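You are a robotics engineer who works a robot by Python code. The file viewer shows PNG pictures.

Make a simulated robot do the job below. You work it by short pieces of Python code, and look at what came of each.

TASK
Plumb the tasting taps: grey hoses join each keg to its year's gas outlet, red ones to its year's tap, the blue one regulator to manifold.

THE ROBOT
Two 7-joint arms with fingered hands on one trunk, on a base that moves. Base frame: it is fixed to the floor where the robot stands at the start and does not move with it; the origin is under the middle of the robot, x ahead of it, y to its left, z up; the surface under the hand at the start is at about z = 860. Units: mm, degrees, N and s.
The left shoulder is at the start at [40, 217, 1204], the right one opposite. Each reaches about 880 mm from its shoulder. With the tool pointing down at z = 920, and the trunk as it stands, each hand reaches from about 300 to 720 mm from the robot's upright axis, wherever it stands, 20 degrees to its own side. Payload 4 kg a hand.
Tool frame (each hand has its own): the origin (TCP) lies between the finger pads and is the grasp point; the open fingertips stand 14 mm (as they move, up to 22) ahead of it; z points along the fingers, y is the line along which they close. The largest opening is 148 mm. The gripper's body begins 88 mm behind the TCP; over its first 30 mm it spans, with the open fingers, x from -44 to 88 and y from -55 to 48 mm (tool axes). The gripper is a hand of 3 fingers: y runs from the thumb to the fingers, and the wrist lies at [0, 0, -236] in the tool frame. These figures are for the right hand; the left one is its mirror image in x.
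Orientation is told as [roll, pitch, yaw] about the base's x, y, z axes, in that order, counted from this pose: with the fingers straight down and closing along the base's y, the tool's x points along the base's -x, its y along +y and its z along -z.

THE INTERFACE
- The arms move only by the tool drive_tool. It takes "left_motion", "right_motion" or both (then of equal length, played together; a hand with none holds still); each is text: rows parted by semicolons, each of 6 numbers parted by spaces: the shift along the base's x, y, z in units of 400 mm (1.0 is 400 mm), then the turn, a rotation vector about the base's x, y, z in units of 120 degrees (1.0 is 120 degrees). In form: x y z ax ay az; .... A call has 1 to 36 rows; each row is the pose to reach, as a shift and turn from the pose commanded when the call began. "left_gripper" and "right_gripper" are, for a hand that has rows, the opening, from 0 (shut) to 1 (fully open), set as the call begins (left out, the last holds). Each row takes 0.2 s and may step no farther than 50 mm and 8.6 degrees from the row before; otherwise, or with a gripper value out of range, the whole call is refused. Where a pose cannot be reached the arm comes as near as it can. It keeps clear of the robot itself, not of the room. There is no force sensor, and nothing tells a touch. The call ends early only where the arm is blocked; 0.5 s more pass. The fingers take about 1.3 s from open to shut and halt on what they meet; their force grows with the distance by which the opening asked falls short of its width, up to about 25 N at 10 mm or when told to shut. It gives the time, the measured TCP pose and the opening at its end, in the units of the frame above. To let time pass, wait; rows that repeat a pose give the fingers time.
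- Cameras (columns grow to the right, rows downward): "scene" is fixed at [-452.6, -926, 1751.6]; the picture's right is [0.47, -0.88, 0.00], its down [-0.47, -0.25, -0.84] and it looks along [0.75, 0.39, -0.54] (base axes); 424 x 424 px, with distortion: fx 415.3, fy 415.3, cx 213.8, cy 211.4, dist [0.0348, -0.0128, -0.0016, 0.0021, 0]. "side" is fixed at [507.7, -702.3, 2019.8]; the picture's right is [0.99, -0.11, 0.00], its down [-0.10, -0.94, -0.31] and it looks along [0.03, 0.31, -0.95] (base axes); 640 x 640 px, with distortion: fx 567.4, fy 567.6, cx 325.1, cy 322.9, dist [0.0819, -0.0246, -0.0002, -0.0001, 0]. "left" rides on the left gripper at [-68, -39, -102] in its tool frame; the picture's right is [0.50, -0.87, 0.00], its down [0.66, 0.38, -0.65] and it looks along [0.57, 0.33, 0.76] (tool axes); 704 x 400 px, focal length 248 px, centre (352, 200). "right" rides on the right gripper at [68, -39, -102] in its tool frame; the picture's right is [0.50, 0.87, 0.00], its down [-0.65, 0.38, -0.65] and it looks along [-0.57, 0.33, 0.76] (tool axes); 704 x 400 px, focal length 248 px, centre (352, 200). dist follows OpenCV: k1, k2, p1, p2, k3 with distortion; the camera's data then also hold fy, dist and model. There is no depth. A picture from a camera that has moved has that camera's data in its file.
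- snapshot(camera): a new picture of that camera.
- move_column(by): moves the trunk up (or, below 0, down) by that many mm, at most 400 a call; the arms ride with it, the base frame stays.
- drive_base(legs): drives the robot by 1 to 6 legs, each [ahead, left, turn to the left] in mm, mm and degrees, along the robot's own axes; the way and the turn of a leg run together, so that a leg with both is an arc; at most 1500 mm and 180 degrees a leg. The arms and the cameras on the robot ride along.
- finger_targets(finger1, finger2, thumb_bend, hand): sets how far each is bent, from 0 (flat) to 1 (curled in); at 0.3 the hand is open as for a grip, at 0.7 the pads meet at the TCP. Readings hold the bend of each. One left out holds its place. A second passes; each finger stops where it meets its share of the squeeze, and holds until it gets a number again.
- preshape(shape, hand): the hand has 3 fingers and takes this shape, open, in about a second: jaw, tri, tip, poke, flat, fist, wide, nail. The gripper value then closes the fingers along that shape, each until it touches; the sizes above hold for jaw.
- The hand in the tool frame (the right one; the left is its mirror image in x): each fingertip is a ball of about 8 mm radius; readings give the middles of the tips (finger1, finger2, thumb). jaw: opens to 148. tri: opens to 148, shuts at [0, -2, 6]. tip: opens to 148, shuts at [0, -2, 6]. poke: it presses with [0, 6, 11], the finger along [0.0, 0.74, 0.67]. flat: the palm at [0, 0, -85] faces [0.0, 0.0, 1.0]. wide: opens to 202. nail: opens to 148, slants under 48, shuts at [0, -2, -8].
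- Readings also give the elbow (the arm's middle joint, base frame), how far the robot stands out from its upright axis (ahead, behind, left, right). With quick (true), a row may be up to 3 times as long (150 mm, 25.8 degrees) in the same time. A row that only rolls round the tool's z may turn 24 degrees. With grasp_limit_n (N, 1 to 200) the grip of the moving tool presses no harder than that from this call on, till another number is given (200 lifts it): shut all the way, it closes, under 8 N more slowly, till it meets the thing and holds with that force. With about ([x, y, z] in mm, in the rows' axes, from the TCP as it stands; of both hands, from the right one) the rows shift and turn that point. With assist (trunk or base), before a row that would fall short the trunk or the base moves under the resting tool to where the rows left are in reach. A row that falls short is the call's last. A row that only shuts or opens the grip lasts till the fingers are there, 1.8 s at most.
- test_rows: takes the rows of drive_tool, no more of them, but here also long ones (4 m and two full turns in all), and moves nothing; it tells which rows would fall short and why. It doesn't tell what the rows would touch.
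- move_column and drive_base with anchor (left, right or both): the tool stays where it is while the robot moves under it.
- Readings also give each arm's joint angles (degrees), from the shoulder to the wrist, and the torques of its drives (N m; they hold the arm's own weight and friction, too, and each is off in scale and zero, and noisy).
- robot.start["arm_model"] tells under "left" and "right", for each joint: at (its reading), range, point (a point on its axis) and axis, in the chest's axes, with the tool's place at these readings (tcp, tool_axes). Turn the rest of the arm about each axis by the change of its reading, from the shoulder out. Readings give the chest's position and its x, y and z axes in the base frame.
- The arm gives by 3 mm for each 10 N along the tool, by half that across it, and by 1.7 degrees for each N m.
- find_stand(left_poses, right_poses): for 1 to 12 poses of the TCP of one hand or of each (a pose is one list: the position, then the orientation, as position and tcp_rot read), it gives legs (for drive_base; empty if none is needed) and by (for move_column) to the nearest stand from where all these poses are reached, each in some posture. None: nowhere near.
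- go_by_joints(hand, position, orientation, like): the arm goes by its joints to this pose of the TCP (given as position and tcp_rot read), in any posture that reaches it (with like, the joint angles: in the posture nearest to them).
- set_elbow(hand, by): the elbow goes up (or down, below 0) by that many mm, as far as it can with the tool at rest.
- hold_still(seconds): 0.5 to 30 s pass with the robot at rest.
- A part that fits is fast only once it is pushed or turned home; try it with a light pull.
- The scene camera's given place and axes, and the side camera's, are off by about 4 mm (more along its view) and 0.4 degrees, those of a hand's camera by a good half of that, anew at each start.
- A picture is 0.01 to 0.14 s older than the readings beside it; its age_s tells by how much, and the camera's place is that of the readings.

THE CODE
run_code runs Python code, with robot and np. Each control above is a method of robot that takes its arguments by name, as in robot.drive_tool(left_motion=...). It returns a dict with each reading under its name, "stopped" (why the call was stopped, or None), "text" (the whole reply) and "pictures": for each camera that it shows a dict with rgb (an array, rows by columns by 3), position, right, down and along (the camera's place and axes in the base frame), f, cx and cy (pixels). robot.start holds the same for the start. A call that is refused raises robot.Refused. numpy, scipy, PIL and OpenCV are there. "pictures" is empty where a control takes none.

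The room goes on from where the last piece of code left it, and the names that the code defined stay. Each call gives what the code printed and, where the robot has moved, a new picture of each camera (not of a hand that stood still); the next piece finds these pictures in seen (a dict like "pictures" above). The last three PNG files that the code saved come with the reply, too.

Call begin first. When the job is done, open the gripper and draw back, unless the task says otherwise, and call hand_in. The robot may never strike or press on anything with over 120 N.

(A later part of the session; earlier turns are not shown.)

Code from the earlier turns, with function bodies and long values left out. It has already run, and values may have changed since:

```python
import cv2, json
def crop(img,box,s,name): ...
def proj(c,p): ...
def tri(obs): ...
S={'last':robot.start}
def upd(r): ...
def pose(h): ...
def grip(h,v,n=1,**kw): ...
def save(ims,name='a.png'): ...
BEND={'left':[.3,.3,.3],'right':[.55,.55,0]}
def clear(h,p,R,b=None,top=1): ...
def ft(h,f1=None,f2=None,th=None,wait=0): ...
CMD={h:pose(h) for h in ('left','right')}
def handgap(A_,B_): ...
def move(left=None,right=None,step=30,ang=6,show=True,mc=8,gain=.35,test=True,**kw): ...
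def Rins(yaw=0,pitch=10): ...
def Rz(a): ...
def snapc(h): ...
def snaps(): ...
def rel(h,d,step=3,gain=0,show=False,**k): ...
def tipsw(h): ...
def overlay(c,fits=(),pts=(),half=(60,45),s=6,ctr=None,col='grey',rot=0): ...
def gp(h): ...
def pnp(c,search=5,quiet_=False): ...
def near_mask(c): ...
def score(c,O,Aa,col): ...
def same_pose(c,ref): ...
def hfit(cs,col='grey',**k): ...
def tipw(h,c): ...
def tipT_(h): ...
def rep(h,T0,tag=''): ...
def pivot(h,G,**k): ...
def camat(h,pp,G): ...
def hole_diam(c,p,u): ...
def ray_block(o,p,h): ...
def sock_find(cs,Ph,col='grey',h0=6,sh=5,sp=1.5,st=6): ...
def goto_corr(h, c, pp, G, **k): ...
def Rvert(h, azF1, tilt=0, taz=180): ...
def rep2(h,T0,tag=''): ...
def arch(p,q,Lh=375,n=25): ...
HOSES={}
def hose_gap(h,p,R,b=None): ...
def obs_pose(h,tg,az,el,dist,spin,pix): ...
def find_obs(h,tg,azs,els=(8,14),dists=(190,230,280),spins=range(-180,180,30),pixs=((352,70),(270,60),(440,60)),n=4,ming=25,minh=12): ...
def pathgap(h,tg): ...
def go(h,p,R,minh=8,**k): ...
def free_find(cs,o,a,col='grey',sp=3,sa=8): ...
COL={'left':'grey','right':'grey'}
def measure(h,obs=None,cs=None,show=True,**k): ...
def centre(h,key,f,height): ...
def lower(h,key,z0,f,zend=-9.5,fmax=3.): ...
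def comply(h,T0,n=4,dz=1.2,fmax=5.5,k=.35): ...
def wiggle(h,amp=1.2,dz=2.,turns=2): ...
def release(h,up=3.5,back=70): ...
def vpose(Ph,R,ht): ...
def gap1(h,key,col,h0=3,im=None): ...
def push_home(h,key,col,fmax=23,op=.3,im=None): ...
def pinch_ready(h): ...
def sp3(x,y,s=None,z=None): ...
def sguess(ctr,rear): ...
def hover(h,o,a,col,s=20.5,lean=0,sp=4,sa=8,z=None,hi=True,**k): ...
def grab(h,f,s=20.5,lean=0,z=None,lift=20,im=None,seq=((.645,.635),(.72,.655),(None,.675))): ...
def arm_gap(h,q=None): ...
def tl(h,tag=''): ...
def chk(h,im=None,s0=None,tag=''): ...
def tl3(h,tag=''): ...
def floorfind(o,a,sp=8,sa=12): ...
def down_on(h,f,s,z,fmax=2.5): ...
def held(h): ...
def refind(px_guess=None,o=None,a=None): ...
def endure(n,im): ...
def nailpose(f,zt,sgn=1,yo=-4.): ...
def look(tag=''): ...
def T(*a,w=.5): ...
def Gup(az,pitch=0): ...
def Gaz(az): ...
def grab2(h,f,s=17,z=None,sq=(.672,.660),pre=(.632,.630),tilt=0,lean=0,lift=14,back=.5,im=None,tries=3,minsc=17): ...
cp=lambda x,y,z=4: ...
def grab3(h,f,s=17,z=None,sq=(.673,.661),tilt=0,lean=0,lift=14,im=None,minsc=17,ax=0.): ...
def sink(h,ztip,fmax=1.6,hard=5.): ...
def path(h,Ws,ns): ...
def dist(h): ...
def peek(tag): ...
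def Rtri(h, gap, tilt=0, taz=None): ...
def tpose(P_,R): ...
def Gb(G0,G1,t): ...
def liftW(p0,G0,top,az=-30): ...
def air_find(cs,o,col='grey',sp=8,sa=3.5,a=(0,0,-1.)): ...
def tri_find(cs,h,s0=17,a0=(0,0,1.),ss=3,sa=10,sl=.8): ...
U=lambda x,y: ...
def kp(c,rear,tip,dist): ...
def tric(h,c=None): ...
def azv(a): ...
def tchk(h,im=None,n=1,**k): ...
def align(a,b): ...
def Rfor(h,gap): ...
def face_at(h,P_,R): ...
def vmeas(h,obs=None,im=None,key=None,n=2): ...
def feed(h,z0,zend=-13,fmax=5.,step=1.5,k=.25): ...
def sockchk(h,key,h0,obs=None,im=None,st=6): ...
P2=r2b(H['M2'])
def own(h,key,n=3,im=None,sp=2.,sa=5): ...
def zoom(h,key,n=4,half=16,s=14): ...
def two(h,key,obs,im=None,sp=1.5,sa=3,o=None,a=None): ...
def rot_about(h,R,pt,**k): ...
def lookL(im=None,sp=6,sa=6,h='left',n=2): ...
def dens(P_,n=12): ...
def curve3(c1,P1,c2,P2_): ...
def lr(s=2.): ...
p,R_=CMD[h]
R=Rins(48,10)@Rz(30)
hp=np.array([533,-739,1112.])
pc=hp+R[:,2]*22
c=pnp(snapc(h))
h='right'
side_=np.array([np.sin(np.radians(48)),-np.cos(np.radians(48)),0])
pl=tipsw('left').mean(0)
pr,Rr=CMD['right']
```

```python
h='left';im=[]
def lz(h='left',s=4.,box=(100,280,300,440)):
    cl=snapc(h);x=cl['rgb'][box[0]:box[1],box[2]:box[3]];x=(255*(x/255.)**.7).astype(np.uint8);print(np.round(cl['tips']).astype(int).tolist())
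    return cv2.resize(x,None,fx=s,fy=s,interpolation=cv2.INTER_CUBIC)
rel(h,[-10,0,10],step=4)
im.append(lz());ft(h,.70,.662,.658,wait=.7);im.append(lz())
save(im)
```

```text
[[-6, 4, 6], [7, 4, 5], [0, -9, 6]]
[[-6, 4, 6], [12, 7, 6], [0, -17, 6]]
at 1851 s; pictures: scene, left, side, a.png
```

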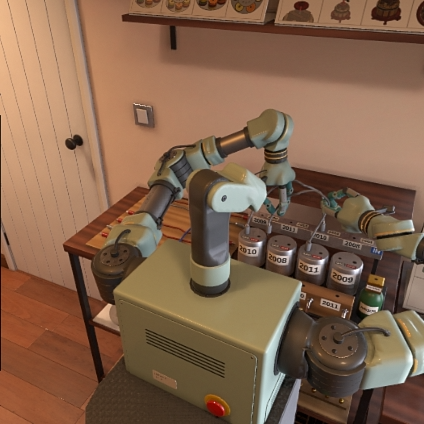

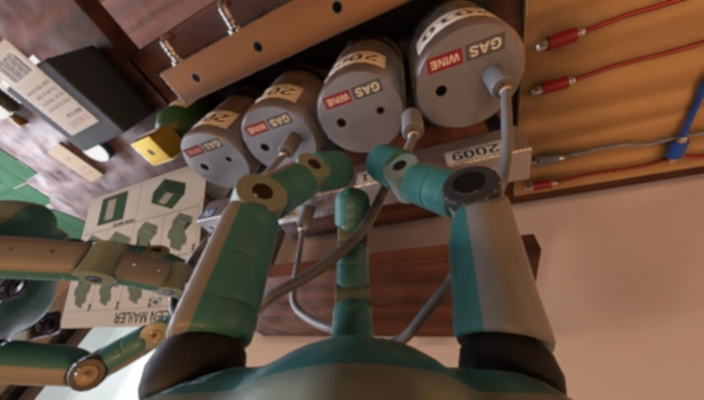

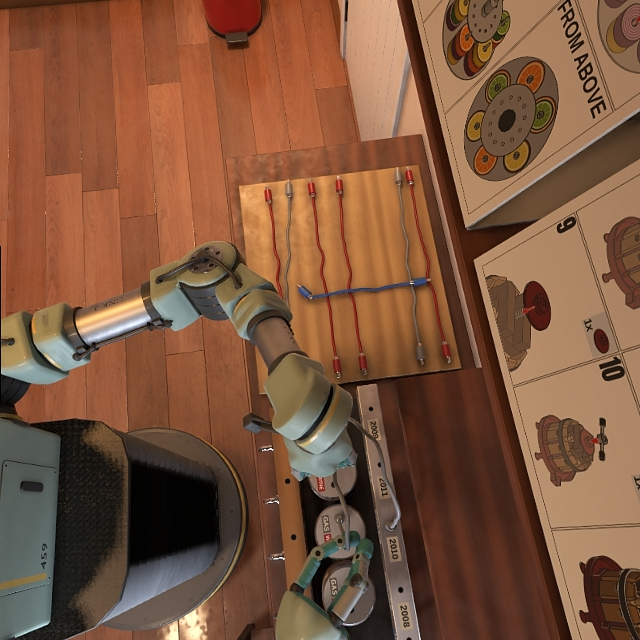

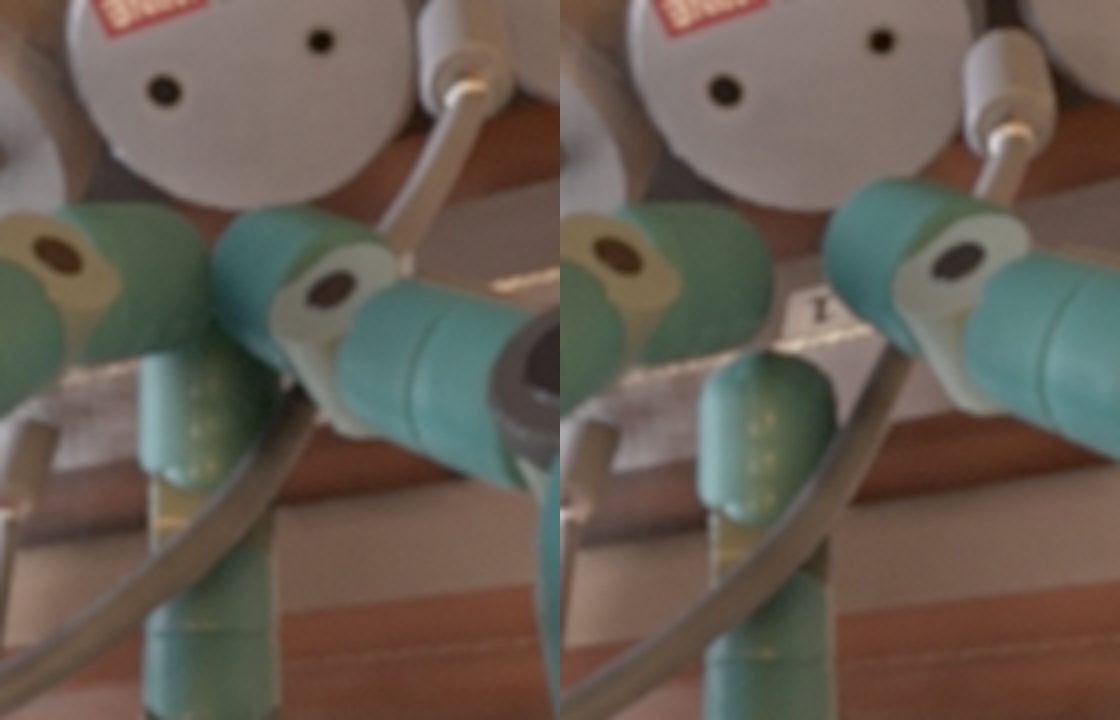

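```python
h='left'
pl,Rl=CMD['left'];pr,Rr=CMD['right']
move(left=(pl+[-20,-25,15],Rl),right=(pr+[-40,0,45],Rr),step=8,ang=4,show=False)
im=[lz(s=3,box=(60,300,250,470))]
ft(h,.6,.55,.55,wait=.5);im.append(lz(s=3,box=(60,300,250,470)))
save(im)
```

```text
[[-6, 4, 6], [13, 9, 6], [0, -17, 6]]
[[-23, 13, 6], [32, 18, 6], [0, -35, 6]]
at 1855 s; pictures: scene, right, left, side, a.png
```

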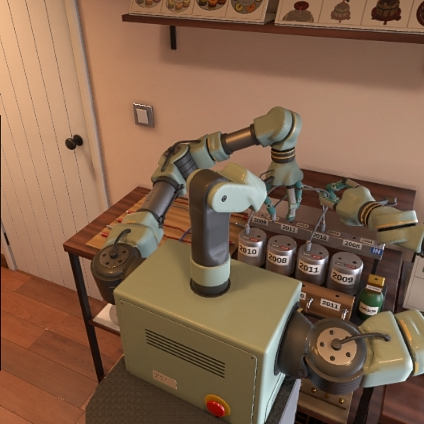

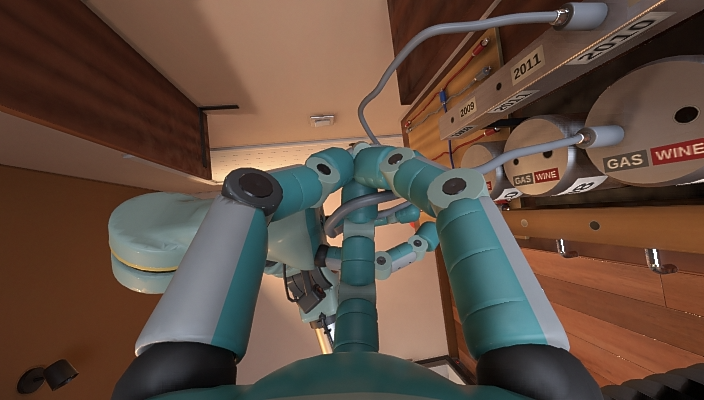

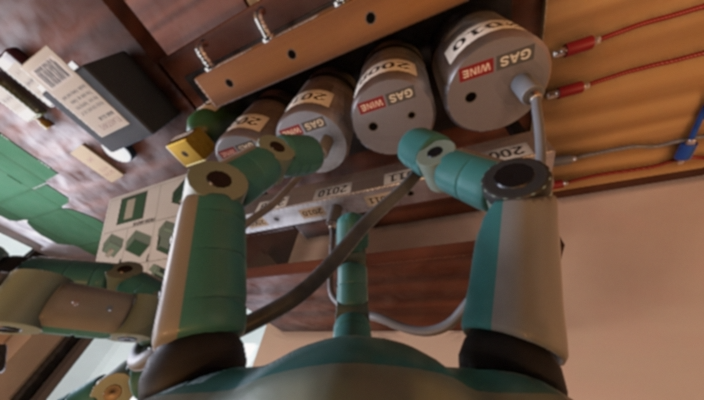

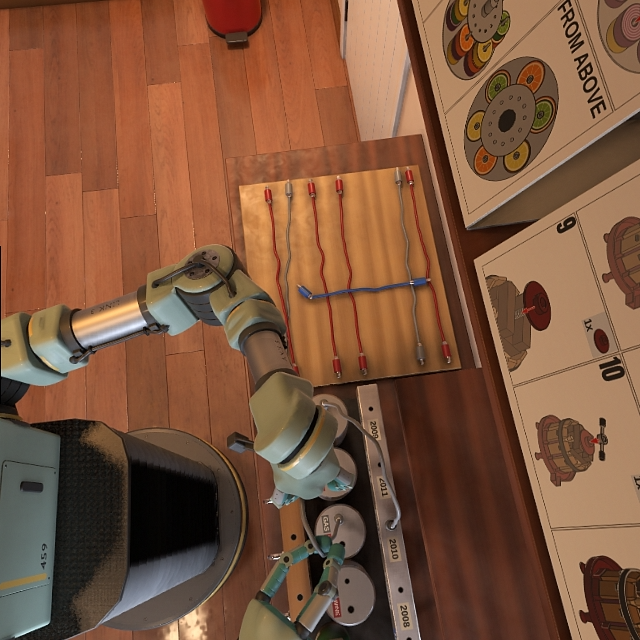

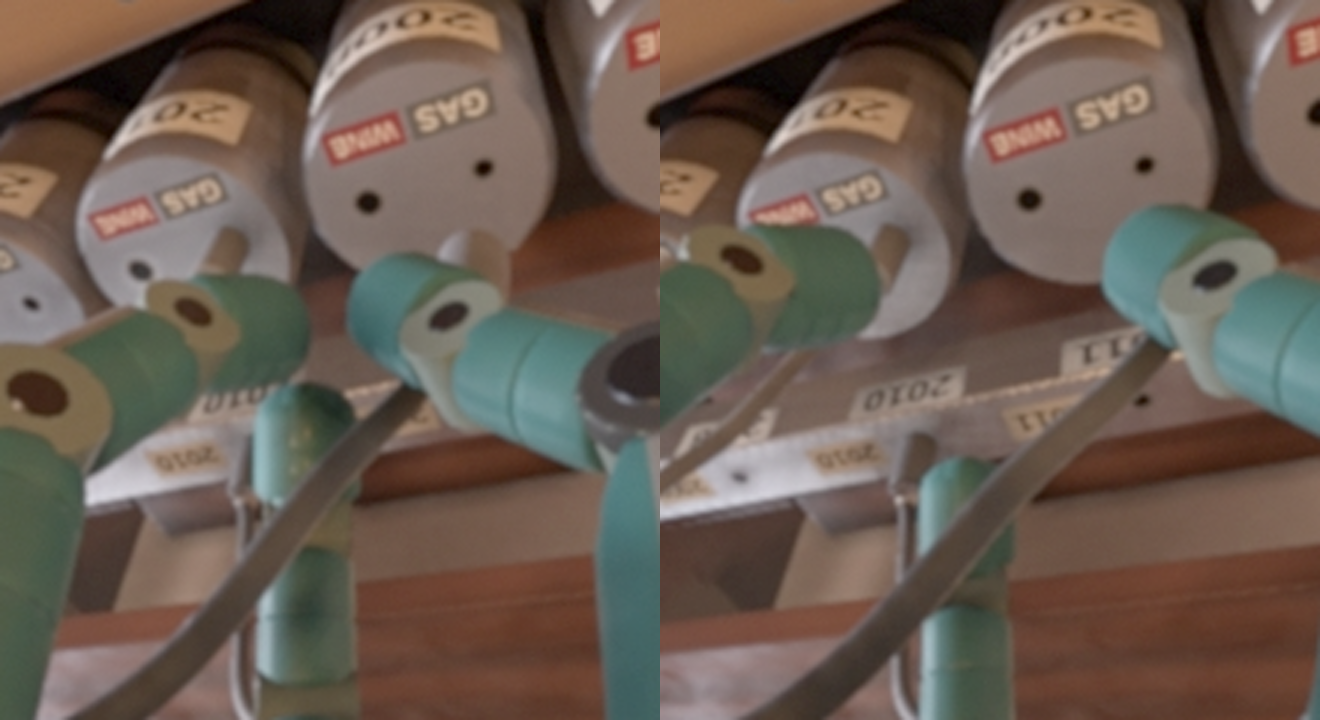

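```python
h='left';grip(h,.55);BEND[h]=[.49]*3
pl=tipsw(h).mean(0);print(pl)
move(left=tpose(pl+[12,28,-12],Rtri('left',-85,15)),step=8,ang=4,show=False);upd(robot.hold_still(seconds=1))
cl=pnp(snapc('left'));cr=pnp(snapc('right'))
crop(cl['rgb'],(200,60,520,400),3,'a.png');crop(cr['rgb'],(280,120,520,320),4,'b.png')
```

```text
[ 487.3  -650.19 1144.93]
pnp {'W1': 0.1, 'G2': 0.1, 'W2': 0.0, 'M2': 0.1, 'T3': 0.1, 'T4': 0.1, 'M4': 0.1} shift [-1.8   1.39 -0.72]
pnp {'M1': 0.0, 'T2': 0.1, 'G2': 0.1, 'W2': 1.2, 'M2': 0.1, 'W3': 0.1} shift [-1.5  -0.36  0.  ]
at 1863 s; pictures: scene, left, side, a.png, b.png
```

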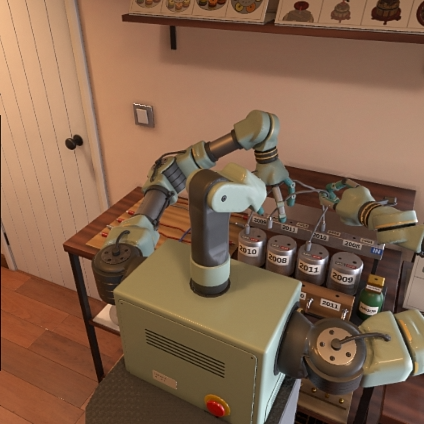

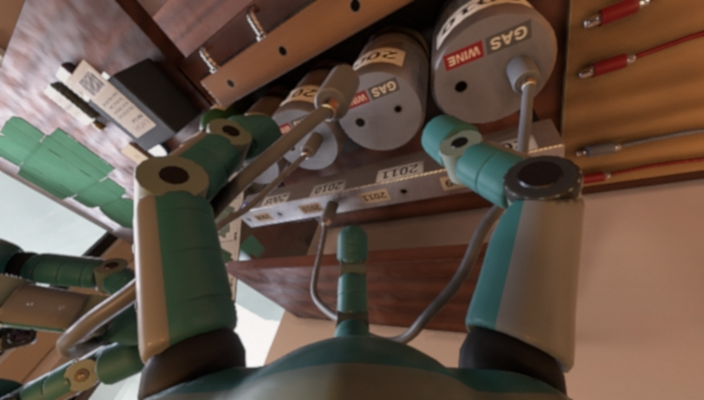

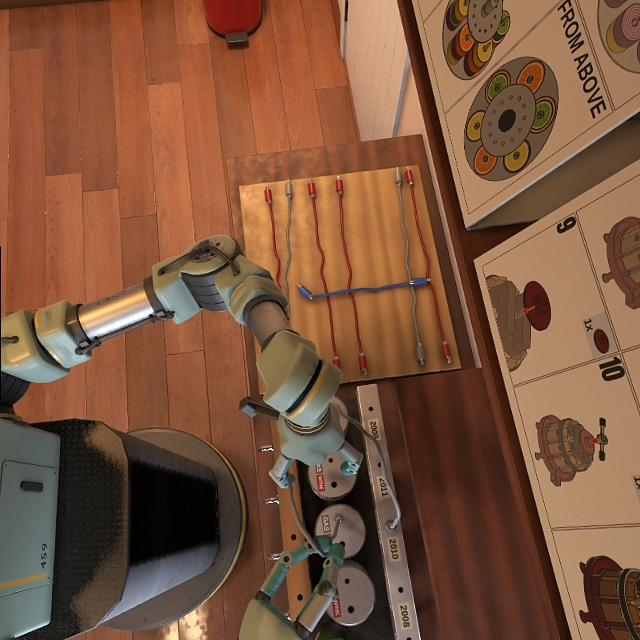

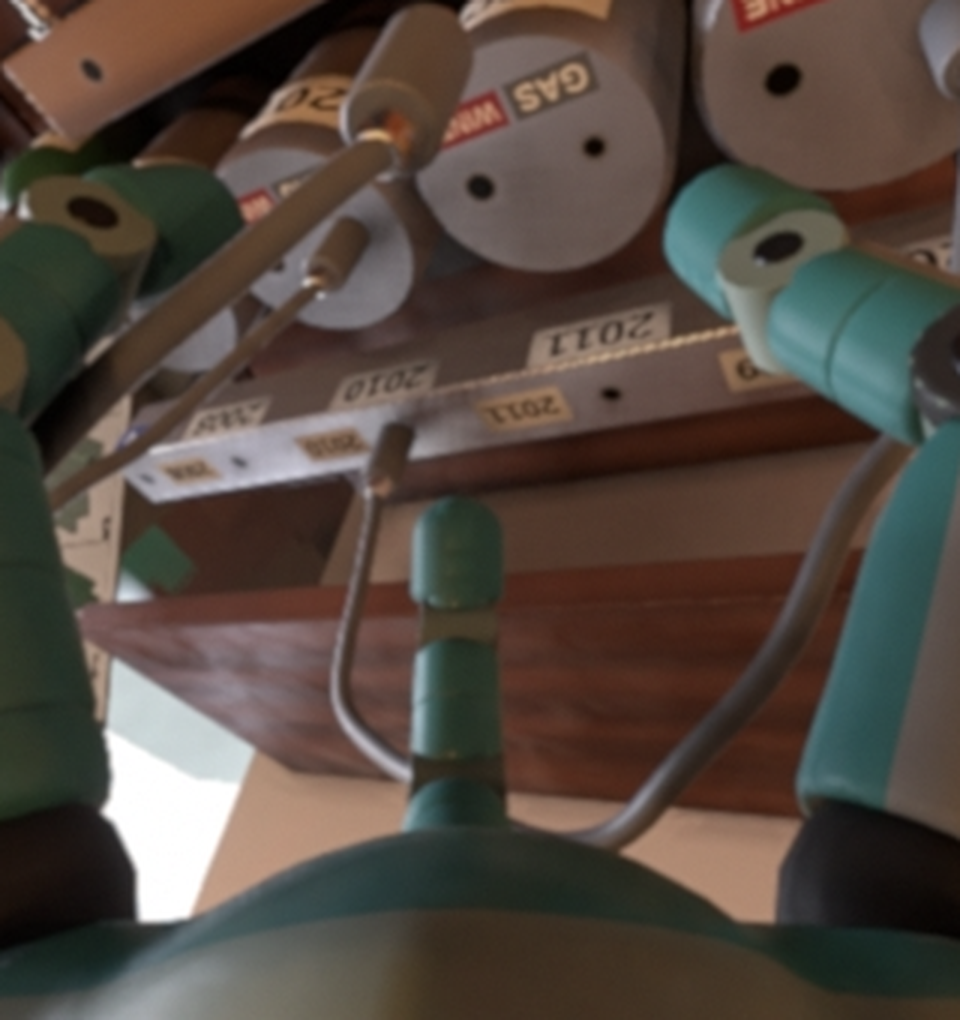

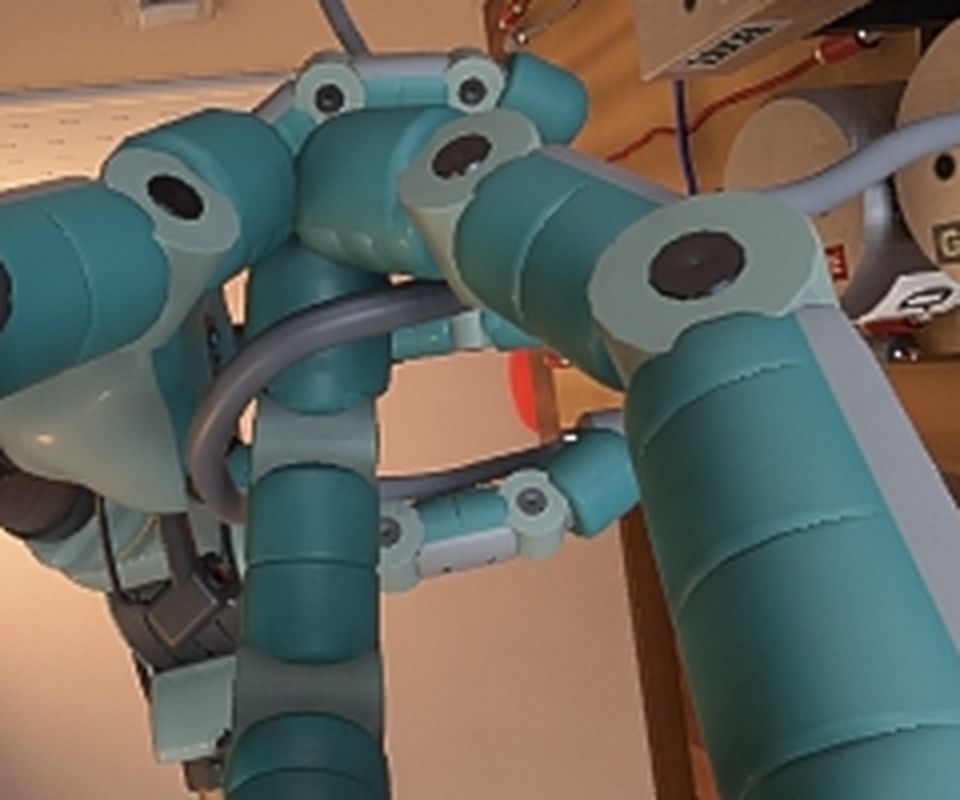

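```python
h='left'
top,err=tri([(cl,326.7,106.7),(cr,422.5,229.3)]);print(top,err,tipsw(h).mean(0))
f=air_find([cl],top+[0,0,-33.7],'grey',sp=4,sa=4);print(f['o'],f['a'],f['sc'])
def ctrw(h,c=None):
    if c is None: p,R=pose(h);return p+R[:,2]*6
    return c['tp']+c['tR'][:,2]*6
d=top+[0,0,2]-ctrw(h,cl);print(d)
rel(h,d*[1,1,1],step=6);upd(robot.hold_still(seconds=1))
cl=pnp(snapc('left'));cr=pnp(snapc('right'))
save([overlay(cl,pts=[ctrw(h,cl)],half=(110,120),s=4,ctr=(352,200)),overlay(cr,pts=[ctrw(h,cl)],half=(80,80),s=6)])
```

```text
[ 459.47 -614.26 1129.24] [1.28 1.28] [ 499.73 -622.6  1132.26]
[ 457.16 -615.34 1096.74] [-0.06 -0.   -1.  ] 27.168771039900093
[-38.84   6.95  -0.13]
pnp {'T2': 0.1, 'G2': 0.1, 'W2': 0.1, 'M2': 0.1, 'T3': 0.1, 'W3': 0.2, 'G4': 0.0, 'M4': 0.1} shift [-1.78  0.86 -0.59]
pnp {'M1': 0.0, 'T2': 0.1, 'G2': 0.1, 'W2': 0.9, 'M2': 0.1, 'W3': 0.1} shift [-1.33  0.09  0.35]
at 1866 s; pictures: scene, left, side, a.png
```

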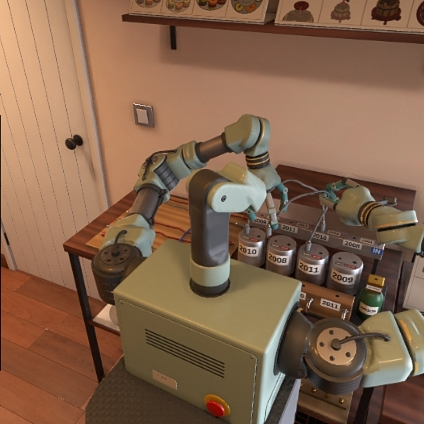

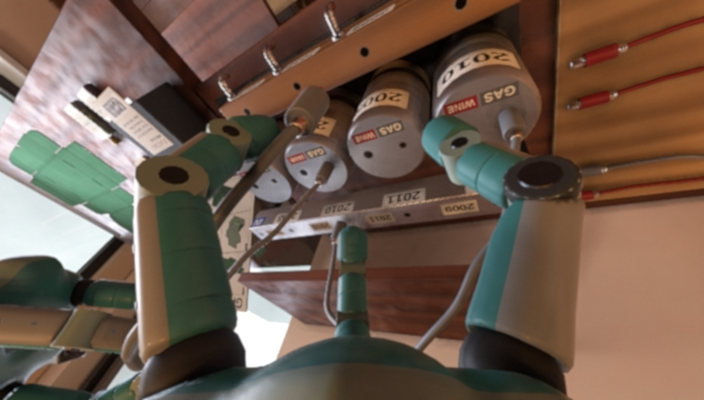

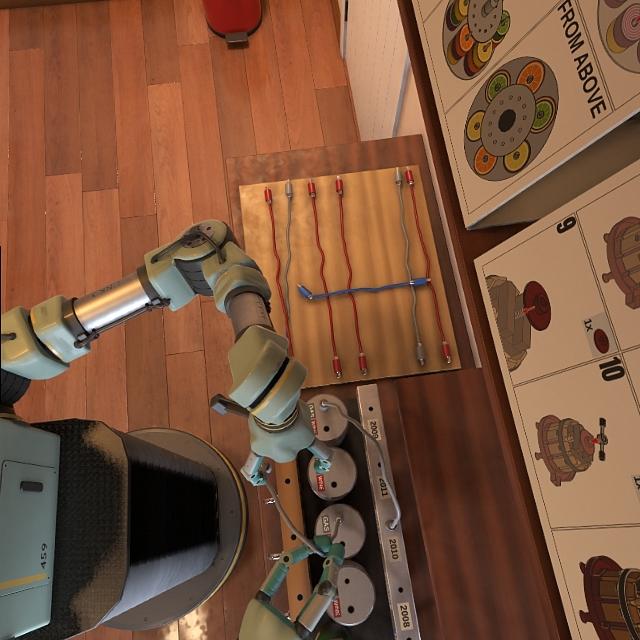

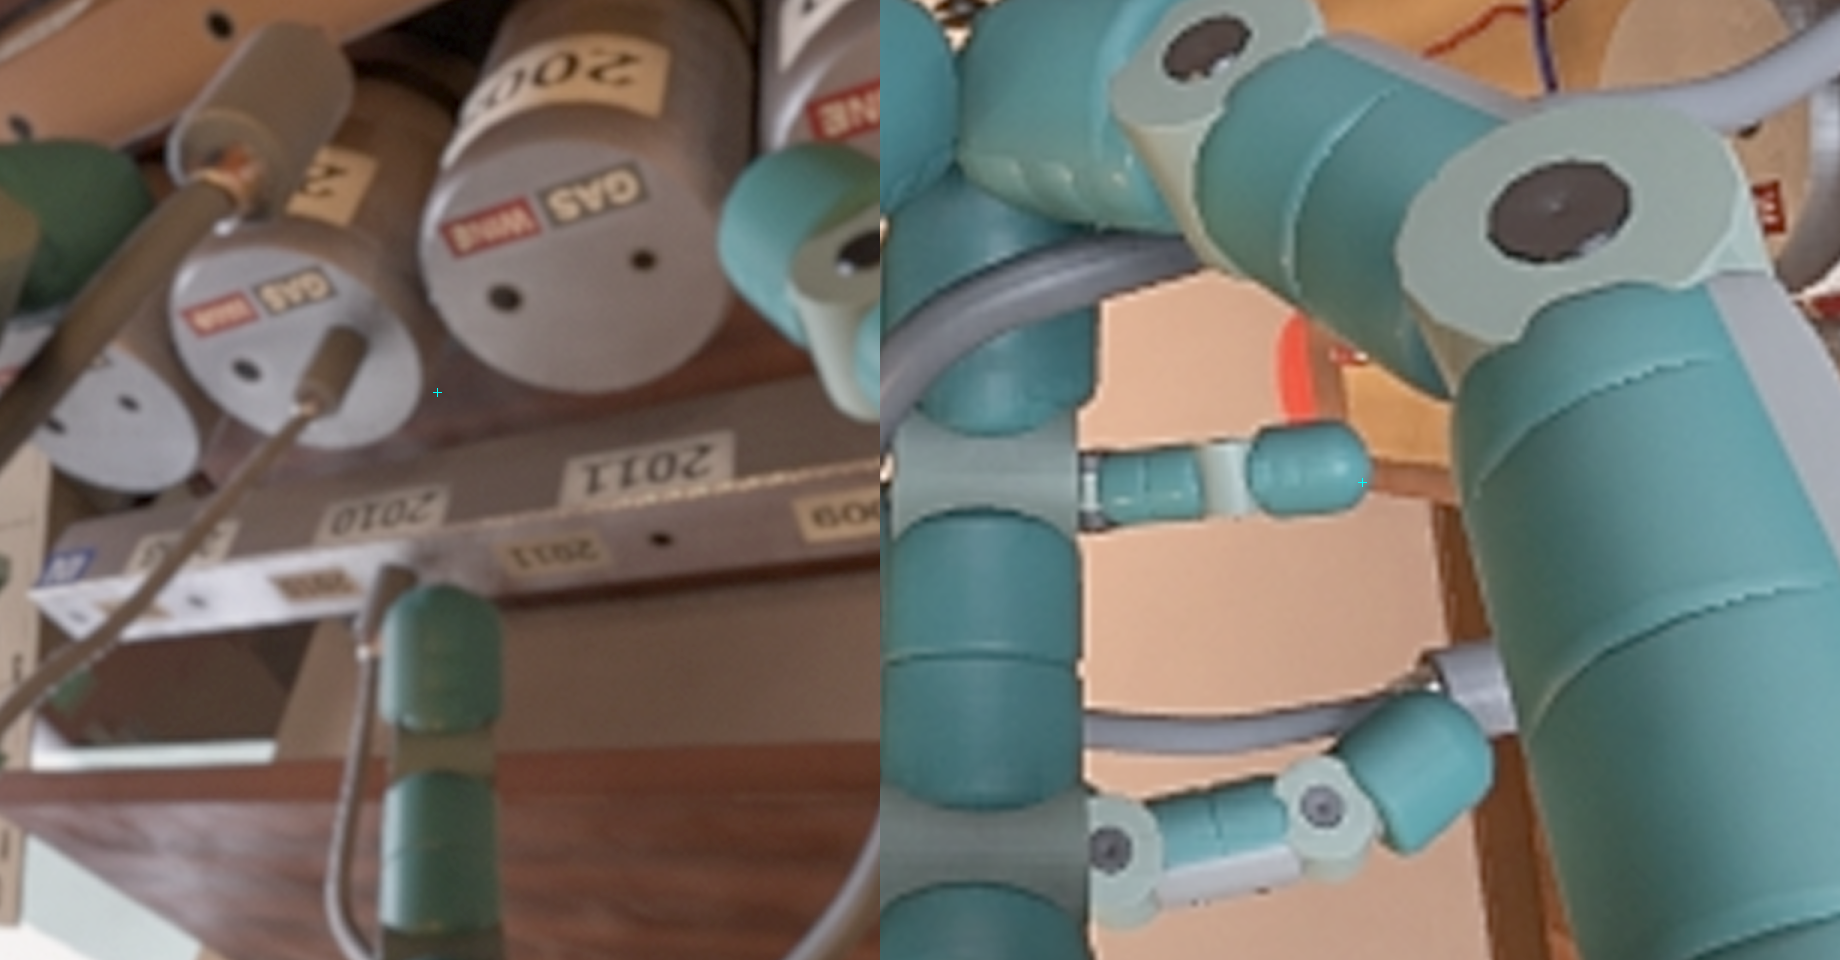

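```python
uv=proj(cr,ctrw(h,cl));top,err=tri([(cl,298.3,126.3),(cr,uv[0]+10.5,uv[1]+33)]);print(top,err,cl['tR'].T@(top-cl['tp']),cl['tips'])
f=air_find([cl],top+[0,0,-33.7],'grey',sp=4,sa=4);t2=f['o']-f['a']*33.7;print(cl['tR'].T@(t2-cl['tp']),f['a'],f['sc'])
sd=snaps();crop(sd['rgb'],(220,430,380,600),6,'a.png')
```

```text
[ 423.99 -625.9  1129.01] [0.93 0.93] [-35.99   8.6   10.83] [[-41.5  23.7   6.8]
 [ 42.1  24.1   5.7]
 [  0.1 -48.4   6.1]]
[-39.29   8.34   4.21] [ 0.04 -0.04 -1.  ] 23.826496330189894
at 1868 s; pictures: a.png
```

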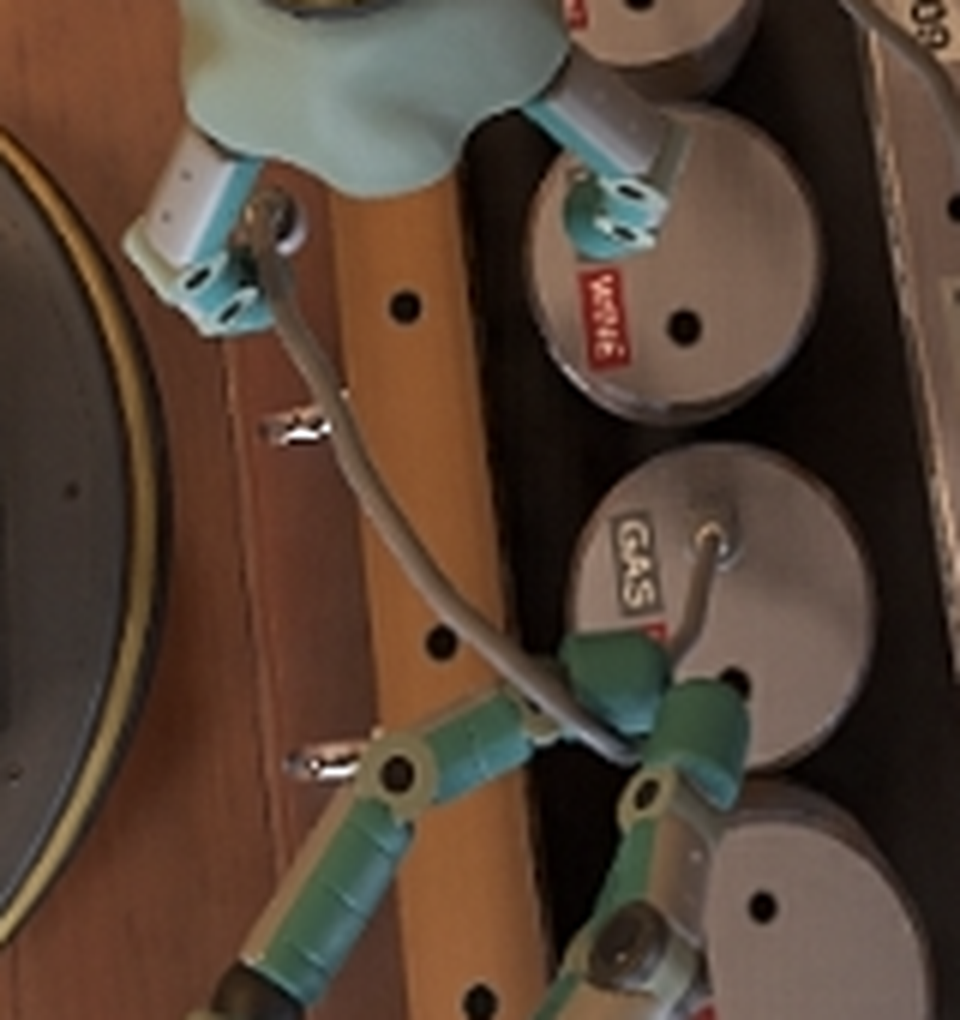

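```python
h='left'
def ferr(h,guess,im=None,sp=8,sa=5):
    c=snapc(h);f=air_find([c],np.array(guess)+[0,0,-33.7],COL[h],sp=sp,sa=sa);t2=f['o']-f['a']*33.7
    print('top',t2.round(1),'tool',(c['tR'].T@(t2-c['tp'])).round(1),'a',f['a'].round(2),'sc %.0f'%f['sc'])
    if im is not None: im.append(overlay(c,[f],pts=[ctrw(h,c)],half=(90,90),s=3,ctr=(352,160),col=COL[h]))
    return t2,f
pl=ctrw(h);move(left=tpose(pl+[-40,-25,0],Rtri('left',-75,3)),step=6,ang=3,show=False);upd(robot.hold_still(seconds=1))
cl=snapc('left');save(overlay(cl,pts=[ctrw(h,cl)],half=(150,140),s=3,ctr=(352,180)));print(ctrw(h))
```

```text
[ 421.89 -638.18 1132.71]
at 1871 s; pictures: scene, left, side, a.png
```

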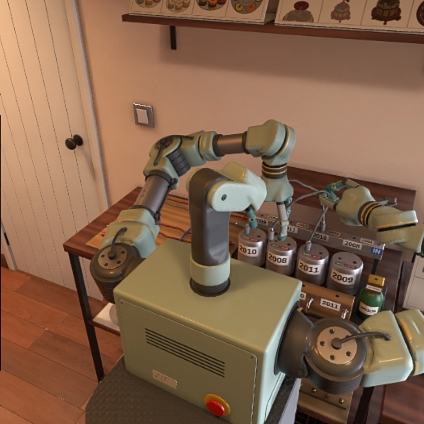

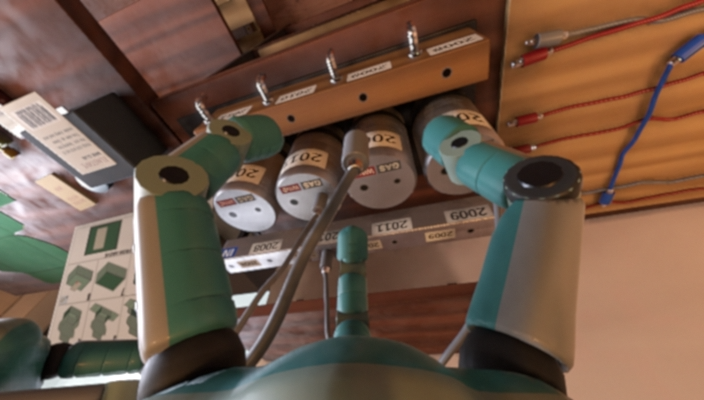

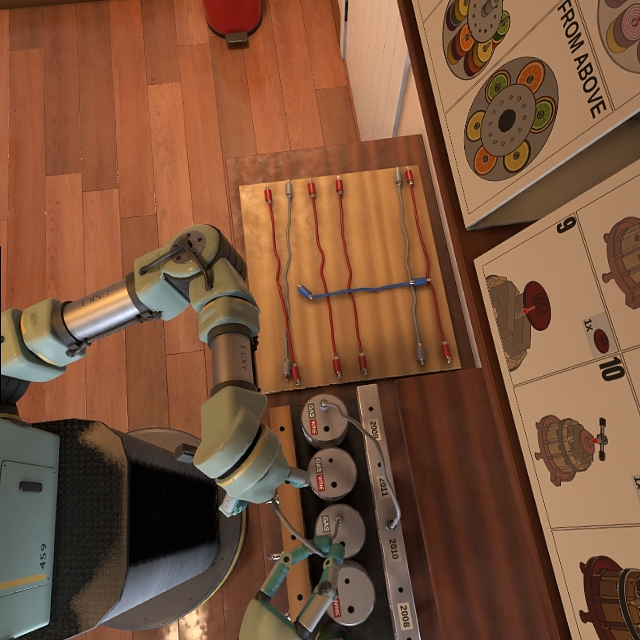

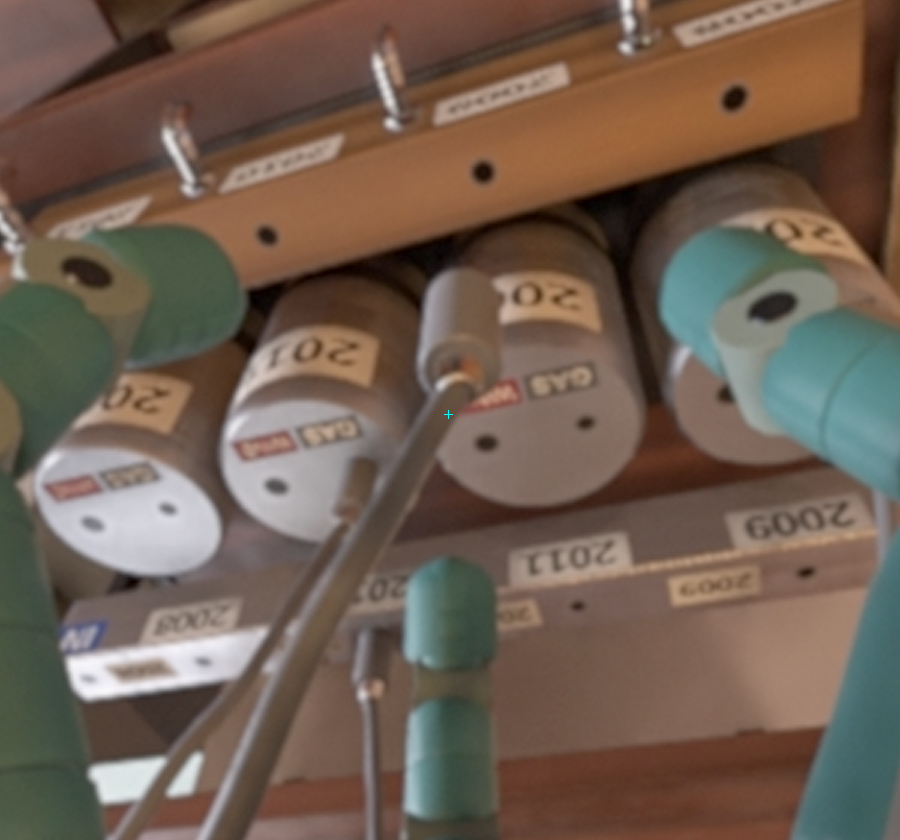

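```python
im=[];t2,f=ferr(h,ctrw(h)+[0,0,-10],im)
cl=pnp(snapc('left'));cr=pnp(snapc('right'));t2,f=ferr(h,t2,None,sp=3)
im.append(overlay(cr,[f],pts=[ctrw(h,cl)],half=(60,60),s=6));save(im)
```

```text
top [ 417.  -635.8 1132. ] tool [-3.3 -3.6  6.3] a [ 0.01 -0.02 -1.  ] sc 27
pnp {'T1': 0.1, 'T2': 0.0, 'G2': 0.1, 'W2': 0.1, 'M2': 0.1, 'T3': 0.0, 'W3': 0.1, 'G4': 0.1, 'M4': 0.2} shift [-2.46  0.79 -0.54]
pnp {'M1': 0.0, 'T2': 0.1, 'G2': 0.1, 'W2': 0.9, 'M2': 0.1, 'W3': 0.1} shift [-1.36  0.15  0.43]
top [ 416.3 -635.7 1132.7] tool [-3.9 -3.8  5.6] a [ 0.03 -0.02 -1.  ] sc 27
at 1871 s; pictures: a.png
```

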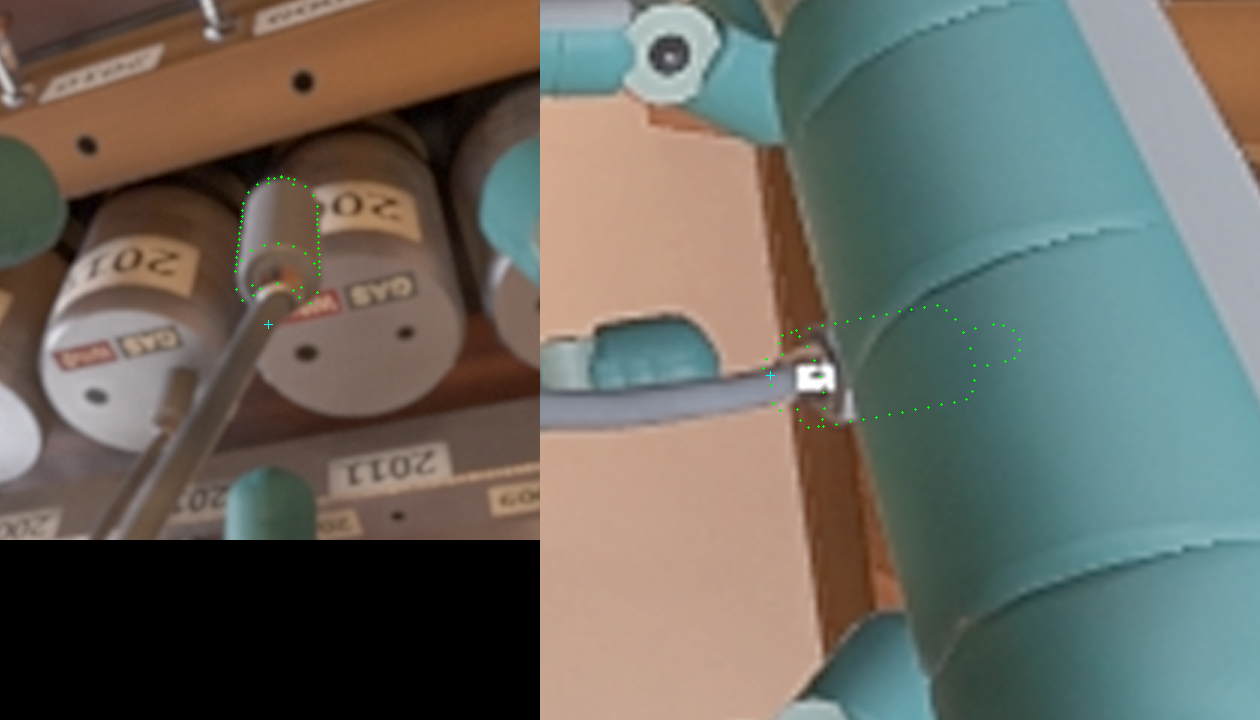

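```python
h='left';im=[]
p,R=CMD[h];rel(h,R@[-1,-1.5,2.5])
ft(h,.65,.65,.645);im.append(lz(s=3,box=(100,260,290,420)))
ft(h,.695,.695,.69,wait=.5);im.append(lz(s=3,box=(100,260,290,420)))
cl=pnp(snapc('left'));cr=pnp(snapc('right'));im.append(overlay(cr,pts=[ctrw(h,cl)],half=(50,40),s=6));save(im)
```

```text
[[-15, 9, 5], [16, 10, 6], [0, -20, 6]]
[[-10, 6, 6], [9, 6, 6], [0, -11, 7]]
pnp {'T1': 0.1, 'T2': 0.1, 'M2': 0.1, 'T3': 0.1, 'T4': 0.1, 'REG': 0.1} shift [-1.73  0.95 -0.37]
pnp {'M1': 0.0, 'T2': 0.0, 'G2': 0.1, 'W2': 1.1, 'M2': 0.1, 'W3': 0.1} shift [-1.35  0.05  0.41]
at 1874 s; pictures: scene, left, side, a.png
```

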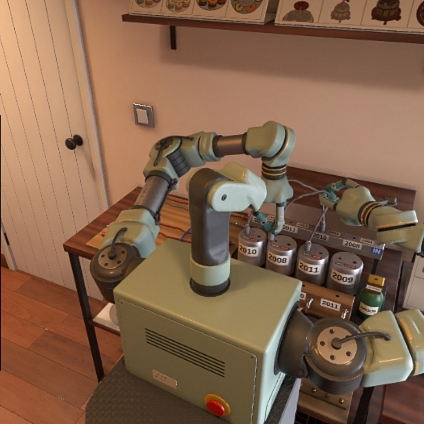

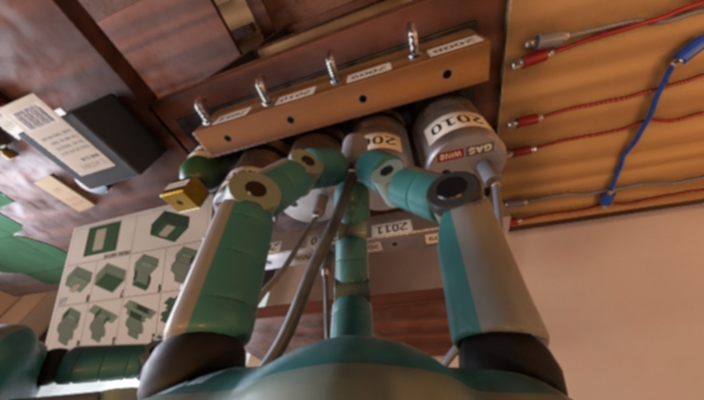

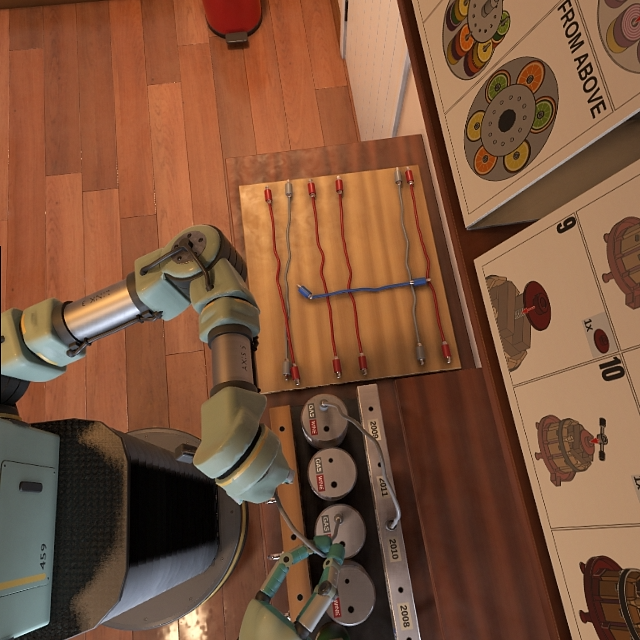

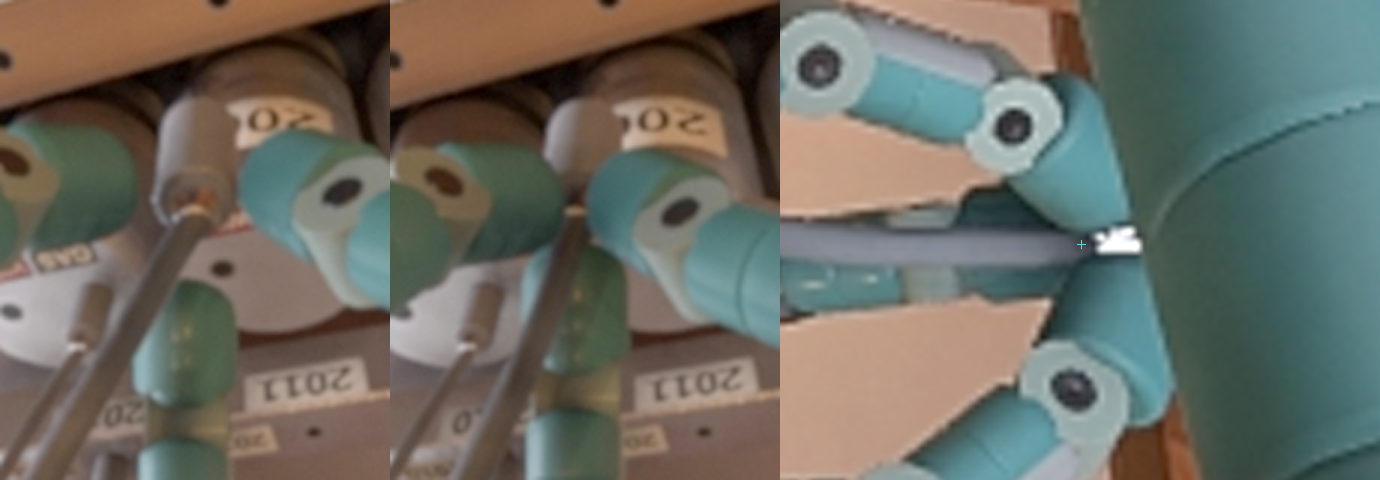

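```python
h='right';grip(h,.5);BEND[h]=[.51]*3
p,R=CMD[h];rel(h,-R[:,2]*70+[15,-15,0],step=12,gain=.3)
for gap in (-60,-45,-30,-15,0):
    for tl_ in (0,6):
        R=Rtri('left',gap,tl_,180);print(gap,tl_,clear('left',*vpose(P2,R,35),b=[.68]*3,top=2),clear('left',*vpose(P2,R,35),b=[.62]*3),clear('left',*vpose(P2,R,21),b=[.64]*3))
print(lz().shape)
```

```text
-60 0 [(-4.6, 'shelf', 'f2_1'), (26.8, 'man', 'f1_2')] (-10.8, 'shelf', 'f2_1') (-12.7, 'shelf', 'f2_1')
-60 6 [(0.4, 'shelf', 'f2_1'), (26.2, 'man', 'f3_2')] (-7.8, 'shelf', 'f2_1') (-8.5, 'shelf', 'f2_1')
-45 0 [(-3.8, 'shelf', 'f2_1'), (26.8, 'man', 'f1_2')] (-9.7, 'shelf', 'f2_1') (-12.7, 'shelf', 'f2_1')
-45 6 [(1.0, 'shelf', 'f2_1'), (25.9, 'man', 'f3_2')] (-6.8, 'shelf', 'f2_1') (-8.2, 'shelf', 'f2_1')
-30 0 [(-0.9, 'shelf', 'f2_1'), (26.8, 'man', 'f1_2')] (-5.8, 'shelf', 'f2_1') (-10.9, 'shelf', 'f2_1')
-30 6 [(3.6, 'shelf', 'f2_1'), (25.7, 'man', 'f3_2')] (-3.1, 'shelf', 'f2_1') (-6.0, 'shelf', 'f2_1')
-15 0 [(4.4, 'shelf', 'f2_1'), (26.8, 'man', 'f1_2')] (-1.2, 'shelf', 'f2_1') (-3.9, 'shelf', 'f2_0')
-15 6 [(8.4, 'shelf', 'f2_1'), (25.6, 'man', 'f3_2')] (3.2, 'shelf', 'f2_1') (0.6, 'shelf', 'f2_1')
0 0 [(11.7, 'shelf', 'f2_1'), (26.8, 'man', 'f1_2')] (7.3, 'shelf', 'f2_1') (4.3, 'shelf', 'f2_0')
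0 6 [(15.3, 'shelf', 'f2_1'), (25.6, 'man', 'f3_2')] (11.2, 'shelf', 'f2_1') (9.8, 'shelf', 'f2_1')
[[-6, 0, 5], [8, 1, 5], [0, -12, 6]]
(720, 560, 3)
at 1878 s; pictures: scene, right, left, side
```

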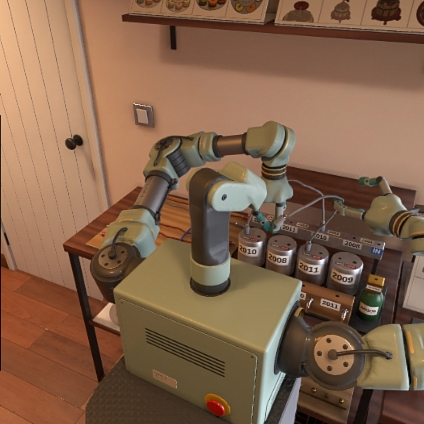

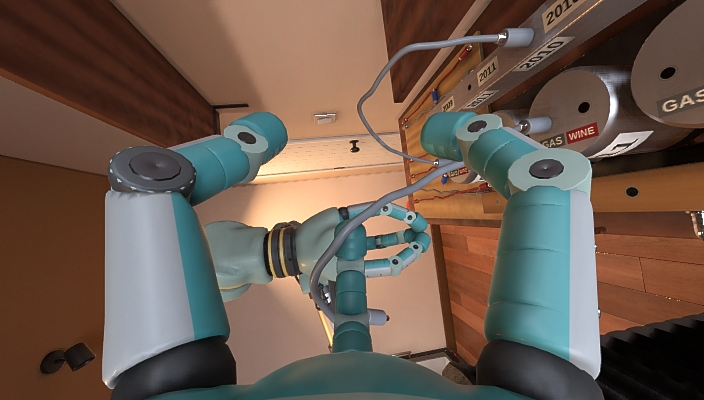

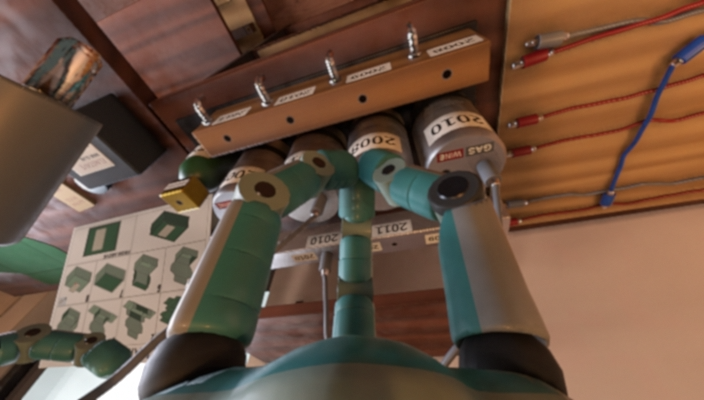

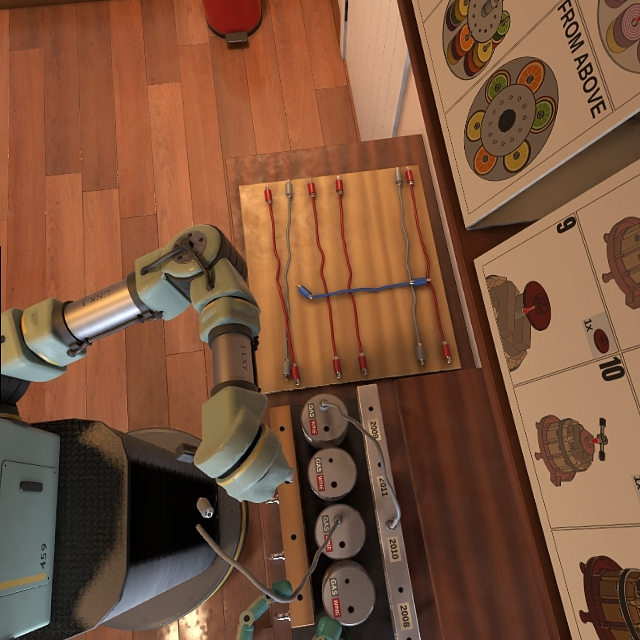

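```python
upd(robot.hold_still(seconds=1))
sd=snaps();cr=snapc('right');cl=snapc('left');sc_=robot.snapshot(camera='scene')['pictures']['scene']
crop(sd['rgb'],(150,430,420,640),4,'a.png');crop(cr['rgb'],(200,100,560,400),3,'b.png');crop(sc_['rgb'],(210,120,424,300),5,'c.png');print(tipsw('right'),S['last']['left_fingertips'])
```

```text
[[ 493.57 -833.9  1196.53]
 [ 446.33 -783.81 1234.27]
 [ 501.89 -824.52 1273.17]] [[-9.1, 4.7, 6.5], [7.9, 3.7, 5.5], [0.1, -9.9, 6.1]]
at 1882 s; pictures: scene, side, a.png, b.png, c.png
```

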